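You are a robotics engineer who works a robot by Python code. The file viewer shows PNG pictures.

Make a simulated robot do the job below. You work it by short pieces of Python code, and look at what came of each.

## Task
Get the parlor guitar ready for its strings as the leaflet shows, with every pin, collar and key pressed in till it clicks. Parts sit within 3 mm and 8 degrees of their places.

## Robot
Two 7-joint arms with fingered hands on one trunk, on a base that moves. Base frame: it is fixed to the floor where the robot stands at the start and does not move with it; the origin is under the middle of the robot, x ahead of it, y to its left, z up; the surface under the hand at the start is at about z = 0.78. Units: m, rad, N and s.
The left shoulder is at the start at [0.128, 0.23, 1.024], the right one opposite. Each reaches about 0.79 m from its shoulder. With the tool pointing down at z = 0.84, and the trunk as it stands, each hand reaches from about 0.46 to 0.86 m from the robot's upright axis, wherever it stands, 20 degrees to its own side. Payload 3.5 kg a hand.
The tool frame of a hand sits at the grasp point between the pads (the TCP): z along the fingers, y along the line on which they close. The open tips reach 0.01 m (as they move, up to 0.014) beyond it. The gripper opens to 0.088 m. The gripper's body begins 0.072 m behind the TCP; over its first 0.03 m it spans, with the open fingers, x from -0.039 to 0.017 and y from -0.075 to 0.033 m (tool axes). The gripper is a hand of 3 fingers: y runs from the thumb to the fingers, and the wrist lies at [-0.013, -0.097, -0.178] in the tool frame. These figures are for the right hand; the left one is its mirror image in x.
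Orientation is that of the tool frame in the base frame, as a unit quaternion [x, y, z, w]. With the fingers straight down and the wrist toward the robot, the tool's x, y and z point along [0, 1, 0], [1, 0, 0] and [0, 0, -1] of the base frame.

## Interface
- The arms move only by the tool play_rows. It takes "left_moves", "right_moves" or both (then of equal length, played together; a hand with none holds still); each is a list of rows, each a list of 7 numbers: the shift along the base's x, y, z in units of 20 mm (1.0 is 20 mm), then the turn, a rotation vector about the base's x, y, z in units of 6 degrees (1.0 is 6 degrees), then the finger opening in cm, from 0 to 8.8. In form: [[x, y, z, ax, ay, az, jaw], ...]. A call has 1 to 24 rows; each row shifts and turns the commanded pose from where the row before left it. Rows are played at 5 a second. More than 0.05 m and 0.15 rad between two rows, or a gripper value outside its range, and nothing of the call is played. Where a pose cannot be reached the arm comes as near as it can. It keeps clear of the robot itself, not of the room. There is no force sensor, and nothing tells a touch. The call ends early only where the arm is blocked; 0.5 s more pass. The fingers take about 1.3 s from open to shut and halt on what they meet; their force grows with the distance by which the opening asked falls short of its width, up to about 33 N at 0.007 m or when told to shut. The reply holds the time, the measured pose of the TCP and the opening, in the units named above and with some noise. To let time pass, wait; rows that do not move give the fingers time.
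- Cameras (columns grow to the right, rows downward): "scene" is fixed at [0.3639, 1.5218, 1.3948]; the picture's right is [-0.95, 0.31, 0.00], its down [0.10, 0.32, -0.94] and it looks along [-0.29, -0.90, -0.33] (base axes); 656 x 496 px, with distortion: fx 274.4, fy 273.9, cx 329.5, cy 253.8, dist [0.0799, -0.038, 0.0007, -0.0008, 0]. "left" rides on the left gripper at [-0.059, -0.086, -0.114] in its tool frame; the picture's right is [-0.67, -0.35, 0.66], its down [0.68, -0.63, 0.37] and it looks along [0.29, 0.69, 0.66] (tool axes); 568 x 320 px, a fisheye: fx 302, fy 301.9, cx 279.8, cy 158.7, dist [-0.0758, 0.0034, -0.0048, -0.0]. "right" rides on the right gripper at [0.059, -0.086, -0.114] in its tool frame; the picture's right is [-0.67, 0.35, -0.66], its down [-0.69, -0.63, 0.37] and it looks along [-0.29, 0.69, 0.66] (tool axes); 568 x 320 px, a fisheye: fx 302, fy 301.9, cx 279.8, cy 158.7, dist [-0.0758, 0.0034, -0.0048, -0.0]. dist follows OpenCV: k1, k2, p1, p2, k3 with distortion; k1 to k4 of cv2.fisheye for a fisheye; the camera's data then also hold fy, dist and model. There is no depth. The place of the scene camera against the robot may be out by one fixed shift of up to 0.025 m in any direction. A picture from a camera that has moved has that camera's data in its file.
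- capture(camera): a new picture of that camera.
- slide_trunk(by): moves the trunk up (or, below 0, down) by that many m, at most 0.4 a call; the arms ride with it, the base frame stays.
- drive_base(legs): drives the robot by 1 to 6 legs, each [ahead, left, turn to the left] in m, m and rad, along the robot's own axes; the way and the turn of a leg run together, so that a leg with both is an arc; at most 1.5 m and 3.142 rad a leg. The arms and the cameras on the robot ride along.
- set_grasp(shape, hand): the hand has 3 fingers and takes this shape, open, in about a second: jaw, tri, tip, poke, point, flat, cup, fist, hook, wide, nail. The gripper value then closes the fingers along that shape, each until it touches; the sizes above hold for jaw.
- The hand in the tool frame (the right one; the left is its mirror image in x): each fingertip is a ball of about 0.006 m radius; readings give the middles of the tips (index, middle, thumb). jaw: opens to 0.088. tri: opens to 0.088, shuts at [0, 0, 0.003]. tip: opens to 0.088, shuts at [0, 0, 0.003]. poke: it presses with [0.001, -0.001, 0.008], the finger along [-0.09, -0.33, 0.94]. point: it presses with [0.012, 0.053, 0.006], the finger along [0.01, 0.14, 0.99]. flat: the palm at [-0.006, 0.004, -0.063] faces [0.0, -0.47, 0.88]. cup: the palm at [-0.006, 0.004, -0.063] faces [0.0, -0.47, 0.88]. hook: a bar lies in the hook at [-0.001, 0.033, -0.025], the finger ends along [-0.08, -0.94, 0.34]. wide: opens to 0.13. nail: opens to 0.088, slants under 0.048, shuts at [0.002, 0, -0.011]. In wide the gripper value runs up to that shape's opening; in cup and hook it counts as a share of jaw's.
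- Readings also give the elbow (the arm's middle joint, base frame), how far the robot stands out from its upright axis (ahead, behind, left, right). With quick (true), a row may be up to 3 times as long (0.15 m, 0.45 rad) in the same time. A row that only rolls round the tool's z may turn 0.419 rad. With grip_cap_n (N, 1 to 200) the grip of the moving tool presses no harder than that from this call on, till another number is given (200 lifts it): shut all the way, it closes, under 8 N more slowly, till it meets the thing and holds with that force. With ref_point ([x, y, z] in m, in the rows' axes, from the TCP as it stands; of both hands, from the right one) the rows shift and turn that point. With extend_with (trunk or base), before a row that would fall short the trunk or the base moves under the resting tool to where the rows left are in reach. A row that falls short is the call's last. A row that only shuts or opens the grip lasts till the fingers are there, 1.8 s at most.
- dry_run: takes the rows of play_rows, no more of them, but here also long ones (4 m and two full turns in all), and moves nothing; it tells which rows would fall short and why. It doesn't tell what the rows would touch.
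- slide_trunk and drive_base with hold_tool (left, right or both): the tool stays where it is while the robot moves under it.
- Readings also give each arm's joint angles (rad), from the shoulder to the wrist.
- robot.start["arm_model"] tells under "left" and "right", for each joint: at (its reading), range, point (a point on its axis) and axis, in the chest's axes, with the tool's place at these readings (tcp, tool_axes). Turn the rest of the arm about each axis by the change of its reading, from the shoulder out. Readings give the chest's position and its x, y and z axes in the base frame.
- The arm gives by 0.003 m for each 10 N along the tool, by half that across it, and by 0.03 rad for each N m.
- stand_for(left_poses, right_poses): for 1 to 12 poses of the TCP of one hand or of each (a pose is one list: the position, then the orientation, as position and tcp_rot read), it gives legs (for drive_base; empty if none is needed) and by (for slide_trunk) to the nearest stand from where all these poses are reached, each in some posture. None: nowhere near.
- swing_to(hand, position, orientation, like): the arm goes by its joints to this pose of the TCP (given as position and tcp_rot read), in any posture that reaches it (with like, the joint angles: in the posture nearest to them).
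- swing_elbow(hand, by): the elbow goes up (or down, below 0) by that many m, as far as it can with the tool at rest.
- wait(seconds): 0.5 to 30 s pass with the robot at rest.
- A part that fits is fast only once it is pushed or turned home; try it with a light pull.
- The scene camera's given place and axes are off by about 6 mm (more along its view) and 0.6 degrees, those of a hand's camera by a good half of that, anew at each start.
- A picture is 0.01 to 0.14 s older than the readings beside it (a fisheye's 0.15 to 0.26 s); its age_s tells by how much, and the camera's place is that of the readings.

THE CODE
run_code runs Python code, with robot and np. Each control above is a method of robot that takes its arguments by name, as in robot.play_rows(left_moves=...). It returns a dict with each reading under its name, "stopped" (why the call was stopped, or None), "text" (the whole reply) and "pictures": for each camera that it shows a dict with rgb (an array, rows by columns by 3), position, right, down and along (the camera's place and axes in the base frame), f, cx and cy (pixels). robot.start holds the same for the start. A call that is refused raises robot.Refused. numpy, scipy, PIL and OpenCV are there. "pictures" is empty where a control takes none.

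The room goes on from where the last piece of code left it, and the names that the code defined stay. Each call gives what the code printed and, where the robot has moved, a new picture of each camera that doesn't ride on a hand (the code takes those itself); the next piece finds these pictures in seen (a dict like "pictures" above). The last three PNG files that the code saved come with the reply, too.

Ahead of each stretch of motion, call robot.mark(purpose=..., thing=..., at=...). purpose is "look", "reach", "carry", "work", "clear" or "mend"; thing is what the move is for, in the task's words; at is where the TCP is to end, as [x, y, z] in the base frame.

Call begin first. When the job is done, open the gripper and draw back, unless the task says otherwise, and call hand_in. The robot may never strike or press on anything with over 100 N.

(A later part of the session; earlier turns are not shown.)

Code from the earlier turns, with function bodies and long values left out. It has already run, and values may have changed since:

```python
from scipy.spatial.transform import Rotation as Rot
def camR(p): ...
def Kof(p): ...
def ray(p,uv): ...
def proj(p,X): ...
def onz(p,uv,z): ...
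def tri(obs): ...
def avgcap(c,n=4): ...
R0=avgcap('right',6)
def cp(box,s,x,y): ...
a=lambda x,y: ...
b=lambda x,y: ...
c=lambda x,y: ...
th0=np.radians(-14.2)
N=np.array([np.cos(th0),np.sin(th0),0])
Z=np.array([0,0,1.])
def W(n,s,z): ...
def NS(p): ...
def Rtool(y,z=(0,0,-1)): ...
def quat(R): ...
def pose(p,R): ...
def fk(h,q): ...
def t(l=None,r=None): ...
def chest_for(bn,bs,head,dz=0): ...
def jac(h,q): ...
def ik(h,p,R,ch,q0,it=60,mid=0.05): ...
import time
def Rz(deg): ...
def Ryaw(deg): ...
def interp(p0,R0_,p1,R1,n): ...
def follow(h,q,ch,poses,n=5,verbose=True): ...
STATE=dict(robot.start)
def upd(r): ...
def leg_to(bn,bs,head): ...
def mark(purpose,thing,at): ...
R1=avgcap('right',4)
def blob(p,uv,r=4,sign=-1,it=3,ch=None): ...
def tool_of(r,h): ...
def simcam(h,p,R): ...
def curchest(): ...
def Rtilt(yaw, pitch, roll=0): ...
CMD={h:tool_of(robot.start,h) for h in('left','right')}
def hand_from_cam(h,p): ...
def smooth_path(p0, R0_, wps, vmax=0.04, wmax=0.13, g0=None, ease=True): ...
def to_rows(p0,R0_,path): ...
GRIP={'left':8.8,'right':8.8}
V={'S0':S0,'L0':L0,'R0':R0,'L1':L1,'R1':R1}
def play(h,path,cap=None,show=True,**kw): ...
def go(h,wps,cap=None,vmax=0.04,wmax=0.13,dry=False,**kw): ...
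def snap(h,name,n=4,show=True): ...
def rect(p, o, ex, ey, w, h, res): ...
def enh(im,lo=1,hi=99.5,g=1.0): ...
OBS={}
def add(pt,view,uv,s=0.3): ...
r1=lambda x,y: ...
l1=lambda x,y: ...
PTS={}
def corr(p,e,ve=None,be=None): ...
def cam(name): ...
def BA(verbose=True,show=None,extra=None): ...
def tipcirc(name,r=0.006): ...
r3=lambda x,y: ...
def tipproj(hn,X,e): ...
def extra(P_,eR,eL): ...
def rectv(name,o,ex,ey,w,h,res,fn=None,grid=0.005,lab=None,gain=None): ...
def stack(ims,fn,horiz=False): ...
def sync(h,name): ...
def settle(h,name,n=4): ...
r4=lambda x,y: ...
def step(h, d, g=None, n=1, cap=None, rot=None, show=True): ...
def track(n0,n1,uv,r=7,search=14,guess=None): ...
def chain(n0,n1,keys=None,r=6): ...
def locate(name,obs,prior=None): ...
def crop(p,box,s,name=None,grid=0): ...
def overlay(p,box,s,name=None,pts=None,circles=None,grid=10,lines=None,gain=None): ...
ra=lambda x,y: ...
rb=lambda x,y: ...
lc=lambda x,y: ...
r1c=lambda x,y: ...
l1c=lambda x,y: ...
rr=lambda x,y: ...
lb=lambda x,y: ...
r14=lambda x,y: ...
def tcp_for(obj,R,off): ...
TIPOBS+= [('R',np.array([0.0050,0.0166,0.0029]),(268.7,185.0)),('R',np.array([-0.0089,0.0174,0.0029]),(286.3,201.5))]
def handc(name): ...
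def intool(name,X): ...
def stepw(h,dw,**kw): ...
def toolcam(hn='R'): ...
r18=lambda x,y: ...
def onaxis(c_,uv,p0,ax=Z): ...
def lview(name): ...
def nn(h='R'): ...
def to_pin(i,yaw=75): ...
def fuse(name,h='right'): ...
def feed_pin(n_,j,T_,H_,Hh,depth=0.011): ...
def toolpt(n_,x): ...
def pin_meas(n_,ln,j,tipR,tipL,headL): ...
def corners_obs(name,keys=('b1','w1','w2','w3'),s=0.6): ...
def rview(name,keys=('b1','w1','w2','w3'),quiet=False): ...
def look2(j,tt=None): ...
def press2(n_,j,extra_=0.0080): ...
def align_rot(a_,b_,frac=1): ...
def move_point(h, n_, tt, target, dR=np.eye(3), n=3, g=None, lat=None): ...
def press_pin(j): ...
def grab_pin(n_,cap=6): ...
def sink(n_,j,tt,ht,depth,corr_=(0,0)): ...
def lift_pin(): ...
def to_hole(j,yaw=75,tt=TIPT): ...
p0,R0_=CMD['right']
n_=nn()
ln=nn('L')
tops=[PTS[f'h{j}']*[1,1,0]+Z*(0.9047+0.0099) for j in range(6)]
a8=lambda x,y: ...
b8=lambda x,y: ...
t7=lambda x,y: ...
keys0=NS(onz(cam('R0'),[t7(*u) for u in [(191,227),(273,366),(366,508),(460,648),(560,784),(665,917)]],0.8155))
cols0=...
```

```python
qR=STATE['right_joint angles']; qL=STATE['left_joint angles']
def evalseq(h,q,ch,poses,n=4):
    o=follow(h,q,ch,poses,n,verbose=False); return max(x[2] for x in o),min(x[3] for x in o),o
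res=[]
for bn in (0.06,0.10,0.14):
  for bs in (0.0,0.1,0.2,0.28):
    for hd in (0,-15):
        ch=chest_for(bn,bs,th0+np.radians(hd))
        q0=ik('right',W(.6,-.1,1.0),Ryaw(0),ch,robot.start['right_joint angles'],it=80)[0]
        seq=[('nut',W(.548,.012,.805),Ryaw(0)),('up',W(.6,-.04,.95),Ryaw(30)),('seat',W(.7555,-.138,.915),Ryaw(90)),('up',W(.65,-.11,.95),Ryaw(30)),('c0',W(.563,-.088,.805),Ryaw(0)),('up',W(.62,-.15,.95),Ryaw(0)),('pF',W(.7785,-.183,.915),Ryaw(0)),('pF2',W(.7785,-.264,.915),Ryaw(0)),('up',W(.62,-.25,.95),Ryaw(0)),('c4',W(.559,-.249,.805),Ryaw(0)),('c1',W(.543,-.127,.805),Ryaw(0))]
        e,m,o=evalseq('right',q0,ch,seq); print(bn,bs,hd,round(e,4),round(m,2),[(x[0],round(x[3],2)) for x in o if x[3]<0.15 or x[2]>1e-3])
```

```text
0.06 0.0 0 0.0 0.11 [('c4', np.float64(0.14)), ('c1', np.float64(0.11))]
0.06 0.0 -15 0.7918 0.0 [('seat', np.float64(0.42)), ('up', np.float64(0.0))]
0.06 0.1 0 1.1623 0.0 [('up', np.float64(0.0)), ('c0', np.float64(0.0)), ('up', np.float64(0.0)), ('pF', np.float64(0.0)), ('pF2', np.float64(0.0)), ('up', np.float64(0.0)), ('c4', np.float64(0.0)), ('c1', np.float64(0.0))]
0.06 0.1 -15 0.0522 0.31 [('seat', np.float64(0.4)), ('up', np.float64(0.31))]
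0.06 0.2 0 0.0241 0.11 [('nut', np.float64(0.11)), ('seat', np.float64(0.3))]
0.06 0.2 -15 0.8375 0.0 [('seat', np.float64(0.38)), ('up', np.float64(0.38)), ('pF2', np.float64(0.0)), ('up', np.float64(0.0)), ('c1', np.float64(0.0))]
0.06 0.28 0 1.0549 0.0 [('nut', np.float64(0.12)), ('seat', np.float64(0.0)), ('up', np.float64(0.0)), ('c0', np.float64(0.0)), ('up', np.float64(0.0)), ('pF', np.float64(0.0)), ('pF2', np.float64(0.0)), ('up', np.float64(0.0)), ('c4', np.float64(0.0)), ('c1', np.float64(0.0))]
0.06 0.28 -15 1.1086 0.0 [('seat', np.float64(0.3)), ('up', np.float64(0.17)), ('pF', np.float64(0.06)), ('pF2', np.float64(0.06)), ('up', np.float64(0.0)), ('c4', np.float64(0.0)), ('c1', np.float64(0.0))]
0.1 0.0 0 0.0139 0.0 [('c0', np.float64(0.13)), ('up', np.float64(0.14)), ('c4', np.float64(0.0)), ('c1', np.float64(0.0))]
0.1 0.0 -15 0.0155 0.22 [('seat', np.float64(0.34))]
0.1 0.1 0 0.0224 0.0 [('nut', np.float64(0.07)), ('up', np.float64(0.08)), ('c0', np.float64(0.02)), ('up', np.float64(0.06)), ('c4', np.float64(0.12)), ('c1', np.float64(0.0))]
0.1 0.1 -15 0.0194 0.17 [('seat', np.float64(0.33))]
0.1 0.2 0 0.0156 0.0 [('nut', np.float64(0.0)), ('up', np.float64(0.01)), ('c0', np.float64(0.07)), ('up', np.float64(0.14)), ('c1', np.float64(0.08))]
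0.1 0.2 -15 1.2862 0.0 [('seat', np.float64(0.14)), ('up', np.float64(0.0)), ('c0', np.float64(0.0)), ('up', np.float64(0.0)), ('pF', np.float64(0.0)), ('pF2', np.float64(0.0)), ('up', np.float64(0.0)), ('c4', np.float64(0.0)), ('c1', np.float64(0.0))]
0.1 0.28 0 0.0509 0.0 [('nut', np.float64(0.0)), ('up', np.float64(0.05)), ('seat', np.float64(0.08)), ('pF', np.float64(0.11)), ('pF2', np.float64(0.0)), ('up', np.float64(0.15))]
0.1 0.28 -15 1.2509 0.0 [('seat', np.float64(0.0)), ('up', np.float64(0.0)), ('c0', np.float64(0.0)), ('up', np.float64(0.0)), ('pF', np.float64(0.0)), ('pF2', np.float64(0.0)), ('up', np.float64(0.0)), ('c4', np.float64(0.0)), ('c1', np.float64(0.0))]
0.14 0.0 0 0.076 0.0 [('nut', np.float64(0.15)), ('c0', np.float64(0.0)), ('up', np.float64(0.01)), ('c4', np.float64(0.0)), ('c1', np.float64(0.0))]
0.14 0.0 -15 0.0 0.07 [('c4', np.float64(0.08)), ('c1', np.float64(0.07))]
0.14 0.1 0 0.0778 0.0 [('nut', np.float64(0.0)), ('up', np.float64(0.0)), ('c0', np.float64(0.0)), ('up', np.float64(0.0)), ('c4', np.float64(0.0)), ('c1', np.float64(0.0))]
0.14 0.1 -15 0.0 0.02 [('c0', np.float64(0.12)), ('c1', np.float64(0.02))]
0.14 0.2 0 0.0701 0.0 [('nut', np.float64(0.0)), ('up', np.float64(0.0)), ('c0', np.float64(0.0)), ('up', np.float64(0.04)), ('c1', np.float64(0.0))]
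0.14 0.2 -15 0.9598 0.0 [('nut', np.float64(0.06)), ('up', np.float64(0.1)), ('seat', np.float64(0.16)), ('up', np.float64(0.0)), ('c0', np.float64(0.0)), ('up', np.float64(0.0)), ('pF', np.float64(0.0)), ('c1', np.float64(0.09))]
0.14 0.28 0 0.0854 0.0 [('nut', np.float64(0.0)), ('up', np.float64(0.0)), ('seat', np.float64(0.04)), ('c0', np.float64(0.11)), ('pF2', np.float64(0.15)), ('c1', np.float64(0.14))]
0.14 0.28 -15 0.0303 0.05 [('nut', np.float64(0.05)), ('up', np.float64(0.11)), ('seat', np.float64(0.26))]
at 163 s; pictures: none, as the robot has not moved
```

```python
ch=chest_for(0.07,0.0,th0)
tg=np.array([W(.7555,-.138,.905),W(.7325,-.183,.91),W(.7785,-.183,.91),W(.7325,-.264,.91),W(.7785,-.264,.91),W(.70,-.183,.88),W(.70,-.264,.88),W(.554,-.067,.81),W(.554,-.267,.81),W(.548,.012,.8)])
for p,R in [(W(.76,.02,.99),Rtilt(-65,20)),(W(.77,.0,.99),Rtilt(-55,20)),(W(.77,.0,1.0),Rtilt(-50,25)),(W(.76,-.01,.99),Rtilt(-50,15))]:
    cm=simcam('left',p,R); print('cam',NS(cm['position']),'wrist',NS(p+R@[.013,-.097,-.178]),np.round(proj(cm,tg)).astype(int).tolist(),np.linalg.norm(cm['position']-tg[1]))
    follow('left',qL,ch,[('park',p,R)])
for dz in (0,):
  for bn,bs,hd in [(0.07,0.0,0),(0.07,-0.03,0),(0.08,0.0,-5)]:
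    ch=chest_for(bn,bs,th0+np.radians(hd)); print(bn,bs,hd)
    q0=ik('right',W(.6,-.1,1.0),Ryaw(0),ch,robot.start['right_joint angles'],it=80)[0]
    RH=Rtool(-Z,N)
    seq=[('nut',W(.548,.012,.805),Ryaw(0)),('up',W(.6,-.04,.95),Ryaw(30)),('seat',W(.7555,-.138,.915),Ryaw(90)),('up',W(.65,-.11,.95),Ryaw(30)),('c0',W(.563,-.088,.805),Ryaw(0)),('up',W(.62,-.15,.95),Ryaw(0)),('pF',W(.7785,-.183,.915),Ryaw(0)),('pF2',W(.7785,-.264,.915),Ryaw(0)),('up',W(.62,-.25,.95),Ryaw(0)),('c4',W(.559,-.249,.805),Ryaw(0)),('c1',W(.543,-.127,.805),Ryaw(0)),
     ('up',W(.56,-.1,.88),Ryaw(45)),('k0',W(.554,-.067,.812),Ryaw(90)),('up',W(.56,-.067,.87),Ryaw(90)),('t0',W(.69,-.183,.88),RH),('t2',W(.69,-.264,.88),RH),('k5',W(.554,-.267,.812),Ryaw(90))]
    follow('right',q0,ch,seq,n=6)
```

```text
cam [0.6559 0.1036 1.0677] wrist [0.7075 0.1633 1.1241] [[379, 120], [390, 82], [359, 103], [383, 51], [357, 69], [427, 86], [414, 55], [578, 137], [509, 44], [605, 203]] 0.3360150328311133
   park [ 1.68  0.66 -0.58  1.15  1.96 -1.39 -0.02] 0.0 0.65 0.9 [0.5  0.3  0.99]
cam [0.653  0.0643 1.0677] wrist [0.6934 0.132  1.1241] [[410, 119], [425, 76], [389, 94], [419, 38], [390, 55], [464, 85], [452, 46], [607, 173], [551, 48], [615, 253]] 0.30390145129896307
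   park [ 1.72  0.66 -0.69  1.21  1.76 -1.25  0.2 ] 0.0 0.65 1.06 [0.5 0.3 1. ]
cam [0.6437 0.0587 1.067 ] wrist [0.6751 0.1333 1.1203] [[434, 132], [452, 89], [416, 105], [449, 49], [420, 64], [490, 100], [481, 58], [619, 199], [576, 65], [614, 282]] 0.30155280783541477
   park [ 1.7   0.72 -0.73  1.33  1.63 -1.11  0.33] 0.0 0.64 1.12 [0.49 0.32 1.  ]
cam [0.6424 0.0383 1.0779] wrist [0.6801 0.1054 1.1368] [[402, 118], [421, 73], [383, 88], [418, 29], [387, 43], [461, 84], [452, 38], [601, 196], [555, 51], [600, 282]] 0.29200336249033126
   park [ 1.78  0.66 -0.77  1.24  1.71 -1.32  0.41] 0.0 0.63 1.06 [0.5  0.29 1.02]
0.07 0.0 0
   nut [ 2.04  0.67 -1.6   2.11  1.56 -1.77  2.53] 0.0 0.36 0.41 [ 0.5  -0.27  1.07]
   up [ 2.01  1.05 -1.21  2.01  1.8  -1.49  1.4 ] 0.0 0.38 0.51 [ 0.45 -0.38  1.1 ]
   seat [ 1.76  0.65 -0.63  0.68  2.34 -2.05 -0.45] 0.0 0.52 0.52 [ 0.5  -0.29  1.01]
   up [ 1.66  1.07 -0.81  1.87  1.83 -1.69  1.15] 0.0 0.62 0.64 [ 0.45 -0.41  1.02]
   c0 [ 1.67  0.99 -1.29  2.28  1.48 -1.9   2.29] 0.0 0.23 0.23 [ 0.46 -0.39  1.  ]
   up [ 1.97  1.26 -1.21  2.08  1.83 -1.75  1.84] 0.0 0.24 0.44 [ 0.42 -0.43  1.1 ]
   pF [ 1.83  1.01 -1.17  1.39  1.63 -1.5   1.28] 0.0 0.53 1.12 [ 0.46 -0.38  1.05]
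   pF2 [ 1.73  1.16 -1.09  1.38  1.67 -1.44  1.08] 0.0 1.12 1.13 [ 0.44 -0.42  1.04]
   up [ 1.79  1.55 -1.09  2.1   1.83 -1.59  1.51] 0.0 0.42 0.42 [ 0.35 -0.49  1.09]
   c4 [ 1.41  1.6  -1.16  2.41  1.3  -1.37  1.76] 0.0 0.1 0.1 [ 0.33 -0.51  1.04]
   c1 [ 1.58  1.14 -1.23  2.41  1.46 -1.89  2.26] 0.0 0.08 0.1 [ 0.43 -0.43  1.  ]
   up [ 1.56  1.24 -0.95  2.24  1.72 -1.36  1.02] 0.0 0.11 0.28 [ 0.41 -0.45  1.02]
   k0 [ 1.38  1.02 -0.91  1.96  2.05 -1.33 -0.04] 0.0 0.31 0.55 [ 0.44 -0.42  0.95]
   up [ 1.47  1.02 -0.82  1.93  2.19 -1.46  0.04] 0.0 0.55 0.58 [ 0.44 -0.41  0.97]
   t0 [ 1.45  1.17 -1.1   2.19  1.06 -1.65 -1.2 ] 0.0 0.32 0.32 [ 0.42 -0.44  0.98]
   t2 [ 1.34  1.44 -1.04  2.21  1.   -1.34 -1.4 ] 0.0 0.3 0.3 [ 0.36 -0.49  1.01]
   k5 [ 1.2   1.57 -0.91  1.89  2.55 -1.3  -0.74] 0.0 0.31 0.31 [ 0.32 -0.51  1.02]
0.07 -0.03 0
   nut [ 2.09  0.57 -1.62  2.02  1.59 -1.75  2.54] 0.0 0.44 0.46 [ 0.5  -0.27  1.08]
   up [ 2.04  0.96 -1.23  1.95  1.79 -1.51  1.45] 0.0 0.46 0.56 [ 0.47 -0.38  1.1 ]
   seat [ 1.78  0.59 -0.64  0.67  2.3  -2.01 -0.43] 0.0 0.56 0.56 [ 0.5  -0.31  1.01]
   up [ 1.71  1.   -0.86  1.85  1.8  -1.7   1.21] 0.0 0.66 0.67 [ 0.46 -0.42  1.03]
   c0 [ 1.76  0.9  -1.36  2.23  1.5  -1.91  2.36] 0.0 0.29 0.29 [ 0.48 -0.39  1.02]
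   up [ 2.04  1.18 -1.28  2.05  1.84 -1.76  1.91] 0.0 0.29 0.46 [ 0.43 -0.43  1.11]
   pF [ 1.87  0.95 -1.22  1.37  1.63 -1.51  1.33] 0.0 0.56 1.1 [ 0.47 -0.39  1.06]
   pF2 [ 1.78  1.11 -1.14  1.4   1.65 -1.46  1.16] 0.0 1.11 1.12 [ 0.45 -0.44  1.05]
   up [ 1.86  1.47 -1.14  2.1   1.83 -1.64  1.62] 0.0 0.41 0.41 [ 0.37 -0.5   1.09]
   c4 [ 1.5   1.5  -1.23  2.42  1.31 -1.48  1.88] 0.0 0.1 0.1 [ 0.35 -0.52  1.04]
   c1 [ 1.69  1.03 -1.33  2.37  1.48 -1.91  2.36] 0.0 0.09 0.14 [ 0.46 -0.43  1.01]
   up [ 1.66  1.16 -1.04  2.21  1.68 -1.37  1.11] 0.0 0.15 0.3 [ 0.43 -0.46  1.03]
   k0 [ 1.45  0.95 -0.98  1.94  2.01 -1.29  0.01] 0.0 0.33 0.58 [ 0.45 -0.42  0.96]
   up [ 1.54  0.95 -0.89  1.91  2.15 -1.43  0.08] 0.0 0.58 0.61 [ 0.46 -0.42  0.98]
   t0 [ 1.57  1.09 -1.21  2.17  1.09 -1.7  -1.1 ] 0.0 0.35 0.35 [ 0.44 -0.45  0.99]
   t2 [ 1.46  1.36 -1.16  2.22  1.01 -1.42 -1.29] 0.0 0.3 0.3 [ 0.38 -0.51  1.01]
   k5 [ 1.29  1.52 -0.98  1.93  2.49 -1.25 -0.66] 0.0 0.31 0.38 [ 0.34 -0.53  1.02]
0.08 0.0 -5
   nut [ 2.06  0.56 -1.58  2.04  1.55 -1.75  2.49] 0.0 0.43 0.47 [ 0.49 -0.27  1.07]
   up [ 2.02  0.92 -1.19  1.95  1.79 -1.5   1.38] 0.0 0.44 0.56 [ 0.45 -0.38  1.09]
   seat [ 1.85  0.48 -0.59  0.51  2.27 -2.07 -0.52] 0.0 0.47 0.47 [ 0.49 -0.27  1.03]
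   up [ 1.7   0.93 -0.82  1.82  1.81 -1.72  1.14] 0.0 0.67 0.7 [ 0.45 -0.4   1.02]
   c0 [ 1.72  0.87 -1.32  2.23  1.47 -1.89  2.27] 0.0 0.29 0.29 [ 0.46 -0.39  1.  ]
   up [ 2.    1.13 -1.23  2.03  1.82 -1.74  1.83] 0.0 0.3 0.49 [ 0.41 -0.43  1.1 ]
   pF [ 1.87  0.87 -1.18  1.32  1.62 -1.5   1.26] 0.0 0.58 1.1 [ 0.46 -0.37  1.05]
   pF2 [ 1.77  1.02 -1.09  1.32  1.65 -1.46  1.07] 0.0 1.12 1.19 [ 0.44 -0.42  1.04]
   up [ 1.83  1.41 -1.1   2.06  1.82 -1.62  1.53] 0.0 0.45 0.45 [ 0.35 -0.49  1.08]
   c4 [ 1.47  1.46 -1.19  2.37  1.31 -1.44  1.76] 0.0 0.14 0.14 [ 0.33 -0.51  1.03]
   c1 [ 1.66  1.02 -1.29  2.36  1.45 -1.88  2.25] 0.0 0.12 0.15 [ 0.43 -0.43  1.  ]
   up [ 1.65  1.12 -1.02  2.19  1.71 -1.36  1.01] 0.0 0.16 0.32 [ 0.41 -0.45  1.02]
   k0 [ 1.45  0.9  -0.96  1.91  2.05 -1.34 -0.05] 0.0 0.36 0.6 [ 0.43 -0.41  0.95]
   up [ 1.54  0.9  -0.87  1.88  2.18 -1.48  0.04] 0.0 0.61 0.64 [ 0.44 -0.41  0.97]
   t0 [ 1.53  1.05 -1.15  2.14  1.06 -1.65 -1.21] 0.0 0.37 0.37 [ 0.42 -0.44  0.98]
   t2 [ 1.43  1.31 -1.11  2.17  1.01 -1.37 -1.41] 0.0 0.34 0.34 [ 0.36 -0.49  1.  ]
   k5 [ 1.3   1.43 -0.95  1.86  2.5  -1.36 -0.66] 0.0 0.35 0.36 [ 0.32 -0.52  1.  ]
at 163 s; pictures: none, as the robot has not moved
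```

```python
def drive_to(bn,bs,head):
    b0=np.array(STATE['robot x, y, heading']); leg=leg_to(bn,bs,head); print('leg',np.round(leg,3))
    r=upd(robot.drive_base(legs=[leg])); print(r['stopped'],r['time_s'])
    upd(robot.wait(seconds=0.5)); b1=np.array(STATE['robot x, y, heading']); print('base',NS(np.r_[b1[:2],0]),np.degrees(b1[2]-th0))
    Rb=Rot.from_euler('z',b1[2]-b0[2]).as_matrix()
    for h in('left','right'):
        p,R=CMD[h]; CMD[h]=(np.r_[b1[:2],0]+Rb@(p-np.r_[b0[:2],0]),Rb@R)
mark('reach','nut',W(.548,.012,.805))
drive_to(0.07,0.0,th0)
Ra=nn(); snap('right',Ra,5); La=nn('L'); snap('left',La,5)
stack([overlay(V[Ra],(0,0,568,320),2,grid=20),overlay(V[La],(0,0,568,320),2,grid=20)],'a.png')
print(STATE['text'])
```

```text
leg [-0.069 -0.54   0.006]
None 166.5
base [0.0691 0.0052 0.    ] -0.18124065778366374
R91 hand [ 0.7034 -0.0657  0.9647] -cmd mm [-0.49  1.92 -0.31] rot mrad [-0.5 -1.4  5. ]
L92 hand [0.54   0.0725 1.125 ] -cmd mm [-1.    3.11  0.48] rot mrad [-1.  -1.6  2.4]
time_s: 167.0
left_position: [0.5421, -0.0643, 1.1254]
left_tcp_rot: [0.789, 0.615, 0.0, -0.002]
left_opening: 0.0879
left_shape: jaw
left_fingertips: [[-0.0052, 0.0491, 0.0023], [0.0087, 0.05, 0.0027], [0.0, -0.0506, 0.0019]]
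left_joint angles: [2.553, 1.061, -1.264, 1.85, 2.443, -2.117, 2.091]
left_elbow: [0.4714, 0.2472, 1.2218]
right_position: [0.6649, -0.2369, 0.9655]
right_tcp_rot: [0.29, 0.957, -0.002, 0.001]
right_opening: 0.0219
right_shape: jaw
right_fingertips: [[0.0049, 0.0165, 0.0035], [-0.0093, 0.0176, 0.003], [0.0, -0.0173, 0.0024]]
right_joint angles: [1.747, 0.822, -0.77, 1.323, 2.19, -1.705, 0.169]
right_elbow: [0.3875, -0.4435, 1.0251]
trunk travel left (down, up): [-0.099, 0.355]
robot x, y, heading: [0.0683, -0.0119, -0.251]
stands out: [0.667, 0.249, 0.41, 0.418]
chest position: [0.1407, -0.0304, 1.008]
chest axes: [[0.9149, -0.2326, -0.3298], [0.2464, 0.9692, -0.0001], [0.3197, -0.0812, 0.944]]
at 167 s; pictures: scene, a.png
```

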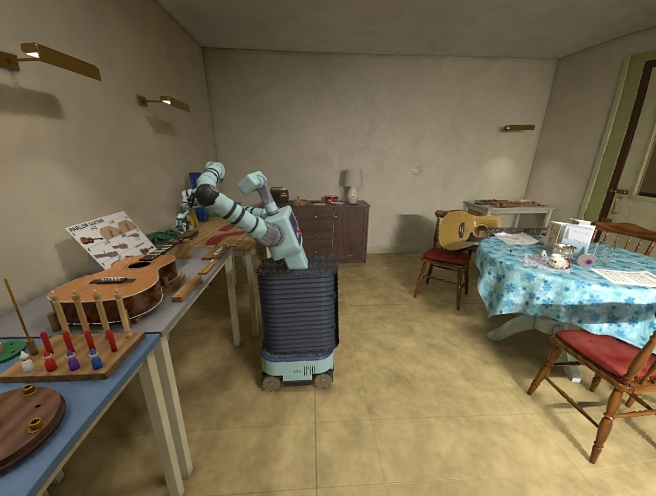

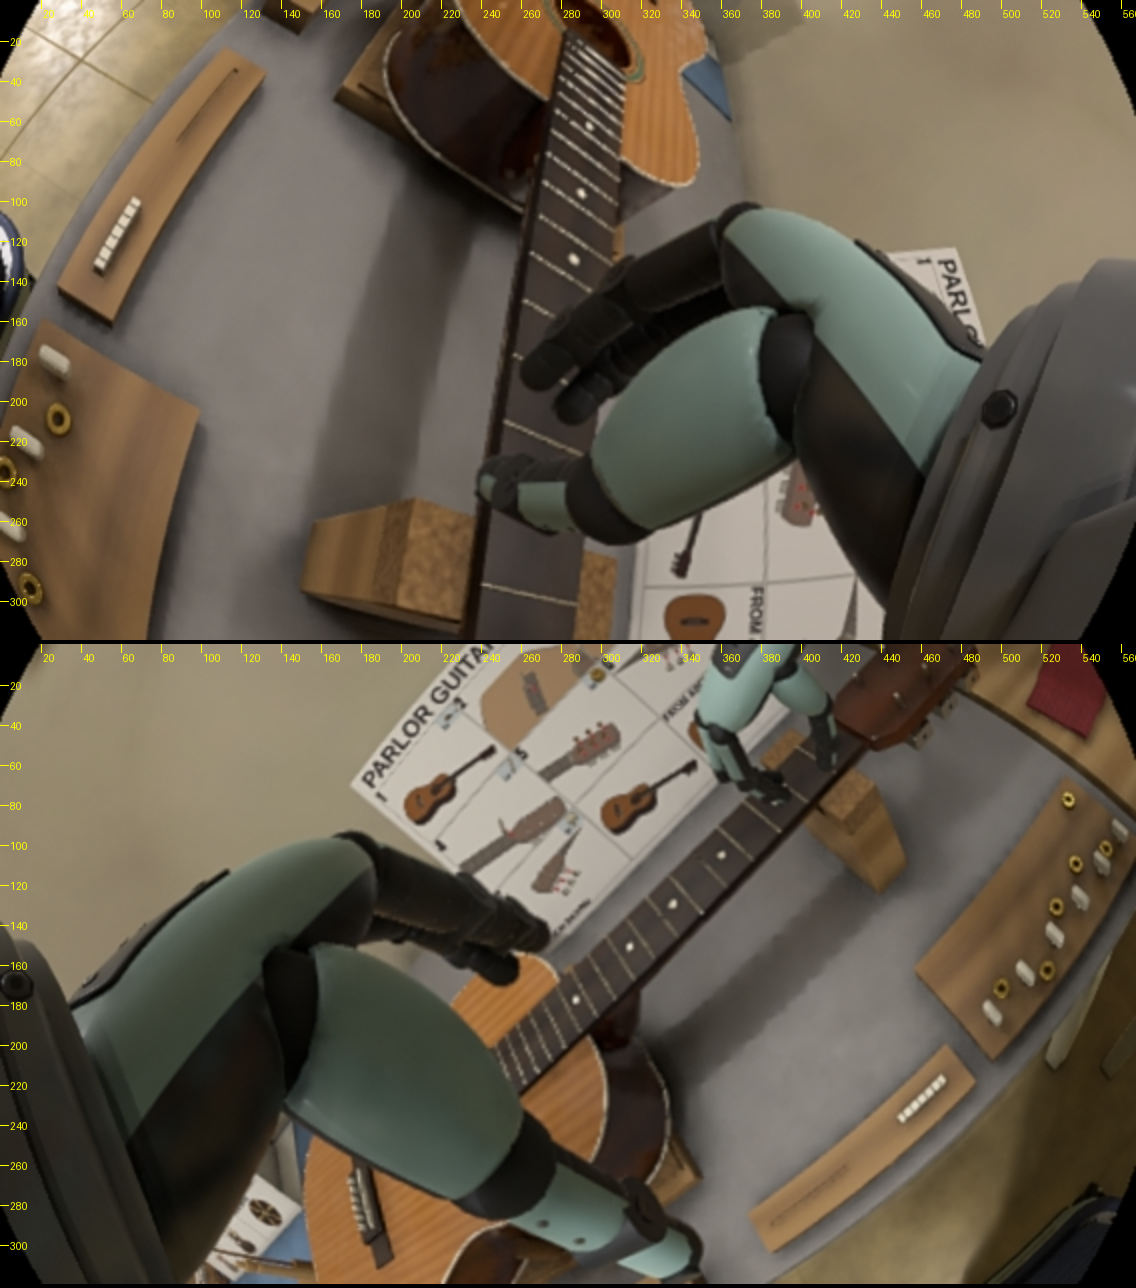

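```python
for k,u,l in (('d12',(294,62),(287.5,177)),('d9',(290,95.5),(314.5,151)),('d7',(286,129),(336,130))):
    add(k,Ra,blob(V[Ra],u,4.2,1),.25); add(k,La,blob(V[La],l,3.3,1),.2)
add('d5',La,blob(V[La],(360,105),3.3,1),.2)
for k in list(OBS):
    if k.startswith('col') or k.startswith('key'): del OBS[k]
for i,(u,l) in enumerate(zip([(255,300),(273,471),(451,569),(572,701),(613,852),(790,768)],[(500.5,171.5),(523,163),(528,131),(537.5,109.5),(552.5,102),(534,77.5)])):
    add(f'col{i}','R0',blob(R0,t7(*u),2.6),.3); add(f'col{i}',La,blob(V[La],l,2.4),.3)
add('col0',Ra,blob(V[Ra],(28.5,208.5),4),.4); add('col2',Ra,blob(V[Ra],(14.5,293.5),4),.5)
TIPOBS+=[('L',np.array([-0.005,0.049,0.002]),(265.8,145.2)),('L',np.array([0.009,0.05,0.003]),(250.3,161.2))]
stack([overlay(V[Ra],(20,85,85,165),8,gain=(1.2,.8)),overlay(V[La],(435,195,495,250),10,gain=(1.2,.8))],'a.png',True)
overlay(V[La],(400,0,500,60),11,'b.png',gain=(1.8,.7))
t0=time.time(); BA(show=['col','d','nut','p'],extra=extra); print(time.time()-t0)
```

```text
cost 70.5 R [ 1.57  0.03 -1.49 -1.48  0.   -0.67] +- [0.46 0.5  0.73 2.26 2.01 1.43]
  L [ 0.94  1.06  8.81 -6.18  2.79 -1.46] +- [0.76 0.72 1.07 2.4  2.55 1.6 ]
   L0 8 rms 0.26 worst rk4 0.61 [ 0.3  0.2 -0.3 -0.   0.2  1.1]
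   L1b 11 rms 0.31 worst slF 0.79 [-0.4 -0.1  0.1 -0.5  1.2 -0. ]
   L2 9 rms 0.32 worst slN 0.6 [ 0.1  0.1  0.1  0.1 -0.3  0.1]
   L29 4 rms 0.27 worst b1 0.42 [-0.2  0.2 -0.2  0.5  0.3 -0.3]
   L3 6 rms 0.51 worst w2 1.12 [ 0.1  0.1 -0.   0.3 -0.2 -0.1]
   L38 4 rms 0.22 worst b1 0.37 [ 0.1 -0.8  0.2 -1.1 -0.3 -0.4]
   L45 4 rms 0.32 worst b1 0.46 [-0.5  0.6 -0.6  1.5  0.9 -0.3]
   L5 2 rms 0.09 worst h1 0.09 [ 0.1  0.1 -0.   0.2 -0.   0.1]
   L6 5 rms 0.25 worst b1 0.49 [ 0.3 -0.1  0.  -0.1 -0.3 -0.1]
   L92 10 rms 0.11 worst d12 0.18 [ 0.  -0.6 -0.1 -0.7 -0.2  0.7]
   R0 20 rms 0.24 worst rk3 0.82 [ 0.   0.2  0.3  0.5 -0.2 -0.8]
   R1 32 rms 0.32 worst pr2 0.95 [ 0.5 -1.5  1.5  0.9 -0.5 -1. ]
   R11 7 rms 0.26 worst b1 0.42 [ 0.   1.   0.5 -0.  -0.1 -0.2]
   R12 7 rms 0.43 worst w2 0.69 [ 0.2 -0.9  0.2  0.1  0.8 -1.9]
   R14 8 rms 0.38 worst h3 0.6 [ 0.7  1.3  0.2  0.2 -0.  -0.4]
   R15 4 rms 0.13 worst t4 0.2 [ 0.5  0.   0.  -0.1 -0.  -0.2]
   R16 1 rms 0.03 worst t4 0.03 [-0.  -0.4 -0.3 -0.1  0.  -0. ]
   R17 2 rms 0.03 worst t4 0.03 [ 0.6  0.3  0.2  0.  -0.1 -0.1]
   R18 9 rms 0.29 worst b1 0.63 [ 0.4 -0.3 -0.3 -0.3 -0.4  0.9]
   R22 6 rms 0.39 worst w1 0.54 [-0.3 -0.6  0.2 -0.3 -0.5  0.8]
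   R28 6 rms 0.26 worst w2 0.49 [-0.  -0.6 -0.7 -0.2 -0.   0.6]
   R2b 1 rms 0.04 worst icon 0.04 [-0.1 -0.1  0.1 -0.1 -0.  -0.1]
   R3 19 rms 0.17 worst pr2b 0.32 [-0.9 -1.1 -0.1 -0.5 -0.5 -0.1]
   R33 6 rms 0.3 worst b1 0.52 [-1.1 -0.7 -0.2 -0.   0.2  0.5]
   R37 7 rms 0.36 worst b1 0.71 [-0.7  0.9  0.3  0.1 -0.   0.4]
   R39 6 rms 0.33 worst w2 0.59 [ 0.3  1.5  0.2  0.2 -0.1  0.4]
   R4 12 rms 0.19 worst pr2b 0.59 [-0.6  1.  -0.5  0.3  0.6  0.7]
   R44 6 rms 0.32 worst w1 0.51 [-0.  -0.5  0.  -0.1 -0.1  0.7]
   R55 6 rms 0.41 worst w1 0.65 [ 0.3 -0.4  0.5 -0.2  0.3 -0.3]
   R91 5 rms 0.17 worst d12 0.25 [ 0.2  0.3 -0.1 -0.2  0.  -1. ]
   d12 [0.7553 0.1606 0.9064] [0.8 0.5 0.9]
   d9 [0.7556 0.1013 0.906 ] [0.7 0.5 0.9]
   d7 [0.7555 0.0557 0.9059] [0.7 0.6 0.9]
   d5 [0.7556 0.0046 0.9059] [0.8 0.6 1. ]
   pr1 [0.5664 0.2335 0.8086] [1.  0.5 1.3]
   pr2 [0.5272 0.2337 0.8075] [0.9 0.6 1.5]
   pr2b [0.526  0.2322 0.7876] [1.7 0.9 3.4]
   pr1b [0.5669 0.2339 0.7822] [2.3 0.7 3.2]
   nutLf [0.5514 0.0317 0.8022] [1.1 3.  2.7]
   nutLn [0.5445 0.034  0.8036] [1.  2.9 2.6]
   pN0 [ 0.7314 -0.1836  0.9163] [1.5 1.3 2. ]
   pN1 [ 0.7318 -0.2244  0.9151] [1.7 1.4 2.2]
   pN2 [ 0.7315 -0.2643  0.916 ] [1.7 1.6 2.3]
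   pF0 [ 0.7773 -0.1818  0.9159] [1.7 1.3 2. ]
   pF2 [ 0.7787 -0.2653  0.9154] [1.9 1.7 2.4]
   col0 [ 0.5631 -0.0884  0.8035] [0.8 0.6 1.5]
   col1 [ 0.5428 -0.1266  0.8029] [0.9 0.8 2.2]
   col2 [ 0.5682 -0.171   0.8033] [0.8 0.7 1.7]
   col3 [ 0.5746 -0.2148  0.8034] [1.  1.  2.4]
   col4 [ 0.5583 -0.2491  0.8032] [1.  1.1 2.5]
   col5 [ 0.6135 -0.2629  0.8035] [1.2 1.3 2.6]
4.421502590179443
at 167 s; pictures: a.png, b.png
```

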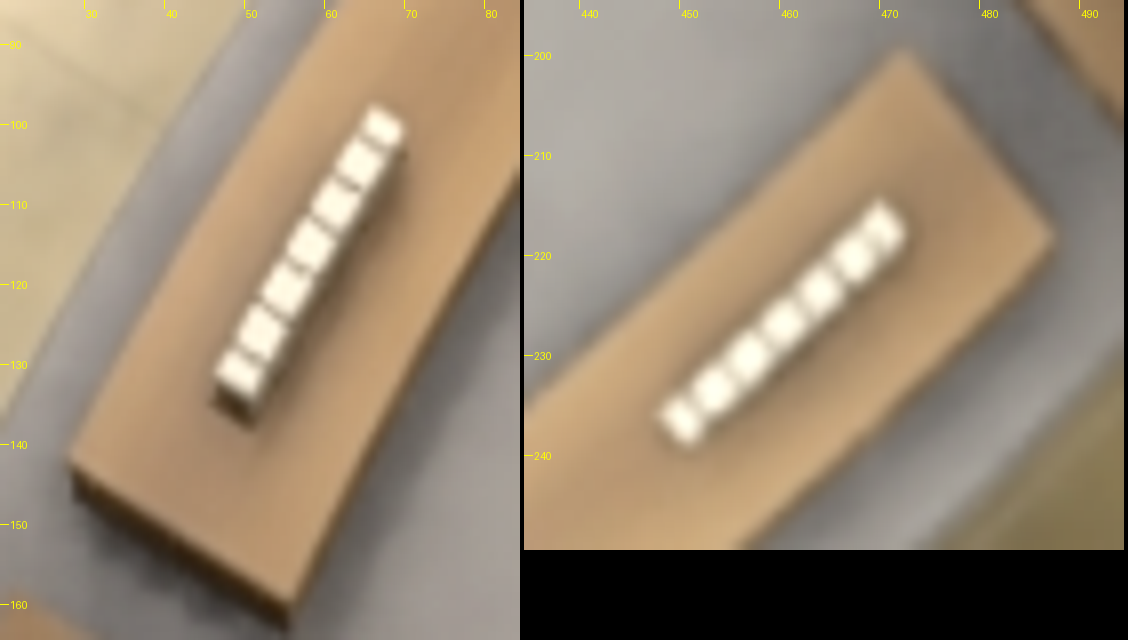

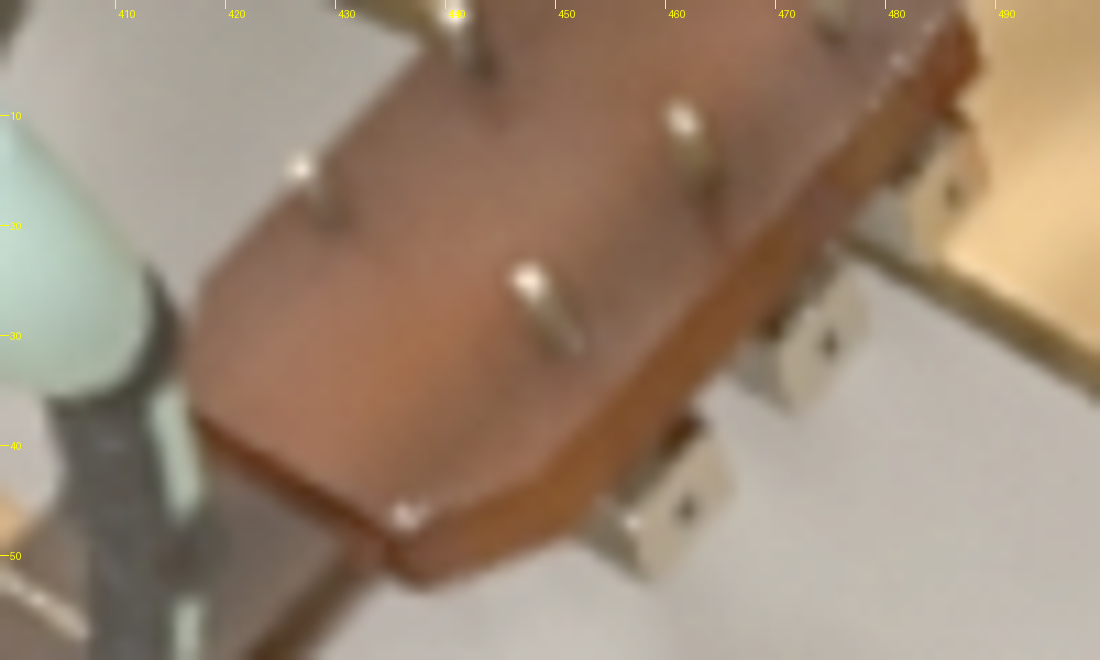

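```python
na=lambda x,y:cp((20,85),8,x,y); nb=lambda x,y:cp((435,195),10,x-524,y); hb=lambda x,y:cp((400,0),11,x,y)
add('nL',Ra,na(390,114),.4); add('nL',La,nb(672,430),.4); add('nL','R3',r3(1053,874),.5); add('nL','R4',cp((330,270),12,296,270),.5)
add('nR',Ra,na(232,389),.4); add('nR',La,nb(894,215),.4); add('nR','R4',cp((330,270),12,640,536),.5)
add('rk1',Ra,na(67,457),.5); add('rk1',La,nb(1055,235),.5); add('rk1','R0',a(178,403),.6)
add('rk2',Ra,na(291,598),.5); add('rk2',La,nb(903,46),.5); add('rk2','R0',a(243,360),.6)
for k,u in (('pN0',(528,280)),('pN1',(682,120)),('pF0',(301,169))): add(k,La,hb(*u),.5)
add('pF1',La,hb(455,12),.5); add('pF1','R0',a8(545,430),.7)
for i,(u,v) in enumerate((((686,510),(184,459)),((829,343),(291,610)),((951,190),(397,763)))): add(f'tN{i}',La,hb(*u),.3); add(f'tN{i}','R0',a8(*v),.3)
BA(verbose=False,extra=extra)
for k in ('nL','nR','rk1','rk2','pN0','pN1','pN2','pF0','pF1','pF2','tN0','tN1','tN2'): print(k,NS(PTS[k]))
def both(wl,wr,dry=False,vmax=0.04,cap=None):
    pl_=smooth_path(*CMD['left'],wl,vmax,0.13,g0=GRIP['left']); pr_=smooth_path(*CMD['right'],wr,vmax,0.13,g0=GRIP['right'])
    n=max(len(pl_),len(pr_)); pl_+= [pl_[-1]]*(n-len(pl_)); pr_+=[pr_[-1]]*(n-len(pr_))
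    kw=dict(left_moves=to_rows(*CMD['left'],pl_),right_moves=to_rows(*CMD['right'],pr_))
    if dry:
        print(n,robot.dry_run(**kw)['text'])
        pts=lambda p,R,sg:np.array([p+R@np.array([x*sg,y,z]) for x,y,z in[(0,0,0),(0,.04,-.03),(0,-.04,-.03),(-.01,-.02,-.09),(-.013,-.097,-.178),(.059,-.086,-.114),(-.013,-.06,-.13)]])
        print('min gap',np.round([np.linalg.norm(pts(l[0],l[1],-1)[:,None]-pts(r_[0],r_[1],1)[None],axis=2).min() for l,r_ in zip(pl_,pr_)],2)); return
    r=upd(robot.play_rows(**kw)); print(r['stopped'],r['time_s'])
    for h,p_ in (('left',pl_),('right',pr_)): CMD[h]=(p_[-1][0].copy(),p_[-1][1].copy()); GRIP[h]=p_[-1][2]; print(h,NS(r[h+'_position']),r[h+'_joint angles'],NS(r[h+'_elbow']))
sync('left',La); CMD['right']=(CMD['right'][0]+W(0,.0015,0),CMD['right'][1])
nutc=(PTS['nL']+PTS['nR'])/2
wl=[(W(.68,.12,1.12),Rtilt(-25,8),4.0),(W(.755,.05,1.04),Rtilt(-48,16),2.0),(W(.765,.005,.99),Rtilt(-55,18),2.0)]
wr=[(W(.62,-.05,.94),Ryaw(40),2.2),(W(.555,.005,.86),Ryaw(6),2.4),(np.r_[nutc[:2],0.825]-W(-.0015,0,0),Ryaw(0),2.4)]
both(wl,wr,dry=True)
```

```text
nL [0.5483 0.033  0.8027]
nR [ 0.5487 -0.0116  0.802 ]
rk1 [ 0.5289 -0.029   0.7949]
rk2 [ 0.5684 -0.0286  0.7949]
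pN0 [ 0.7317 -0.1832  0.9162]
pN1 [ 0.7317 -0.2242  0.9153]
pN2 [ 0.7314 -0.2641  0.916 ]
pF0 [ 0.7769 -0.1817  0.9163]
pF1 [ 0.7767 -0.2242  0.9162]
pF2 [ 0.7786 -0.265   0.9155]
tN0 [ 0.7139 -0.1824  0.8801]
tN1 [ 0.7133 -0.223   0.8811]
tN2 [ 0.7141 -0.2646  0.8801]
12 every row is in reach
left fingertips at the last pose, as now bent (base frame): [[0.755, -0.23, 1.006], [0.768, -0.227, 1.005], [0.726, -0.14, 0.976]]
right fingertips at the last pose, as now bent (base frame): [[0.552, -0.124, 0.821], [0.549, -0.137, 0.821], [0.518, -0.12, 0.822]]
min gap [0.21 0.2  0.2  0.2  0.2  0.19 0.18 0.19 0.19 0.19 0.2  0.21]
at 167 s; pictures: scene
```

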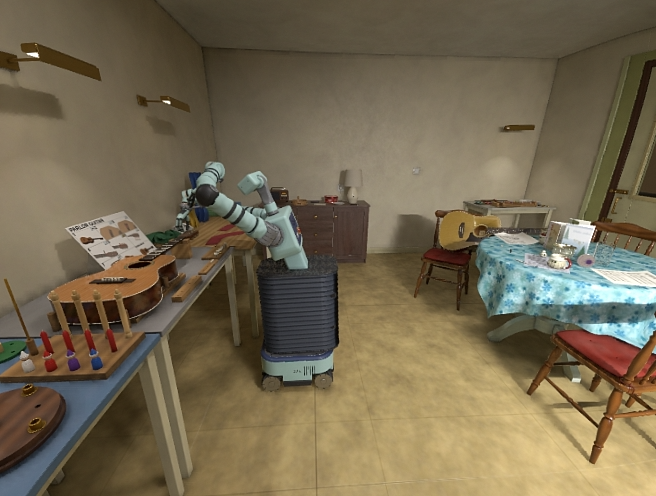

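```python
mark('reach','nut',nutc)
both(wl,wr)
Rb=nn(); settle('right',Rb,5); Lb=nn('L'); snap('left',Lb,8)
stack([overlay(V[Rb],(0,0,568,320),2,grid=20),overlay(V[Lb],(0,0,568,320),2,grid=20)],'a.png')
overlay(V[Rb],(190,160,340,290),7,'b.png',gain=(1.3,.8),pts=proj(cam(Rb),[PTS[k] for k in('nL','nR','rk1','rk2')]))
overlay(V[Lb],(365,15,485,135),9,'c.png',gain=(1.6,.7),pts=proj(cam(Lb),[PTS[k] for k in('pN0','pN1','pN2','pF0','pF1','pF2','tN0','tN1','tN2')]))
```

```text
None 170.6
left [0.7645 0.0032 0.9919] [1.738, 0.675, -0.707, 1.25, 1.77, -1.292, 0.267] [0.4963 0.3056 1.0102]
right [0.5481 0.0118 0.8249] [1.951, 0.696, -1.438, 2.136, 1.641, -1.946, 2.522] [ 0.5    -0.2825  1.057 ]
R93 hand [0.5488 0.0102 0.8247] -cmd mm [-1.27 -0.54 -0.29] rot mrad [-4.6  4.3  6.2]
L94 hand [0.7644 0.0038 0.9917] -cmd mm [-0.6  -1.21  1.66] rot mrad [-2.6  0.5  5.2]
at 171 s; pictures: scene, a.png, b.png, c.png
```

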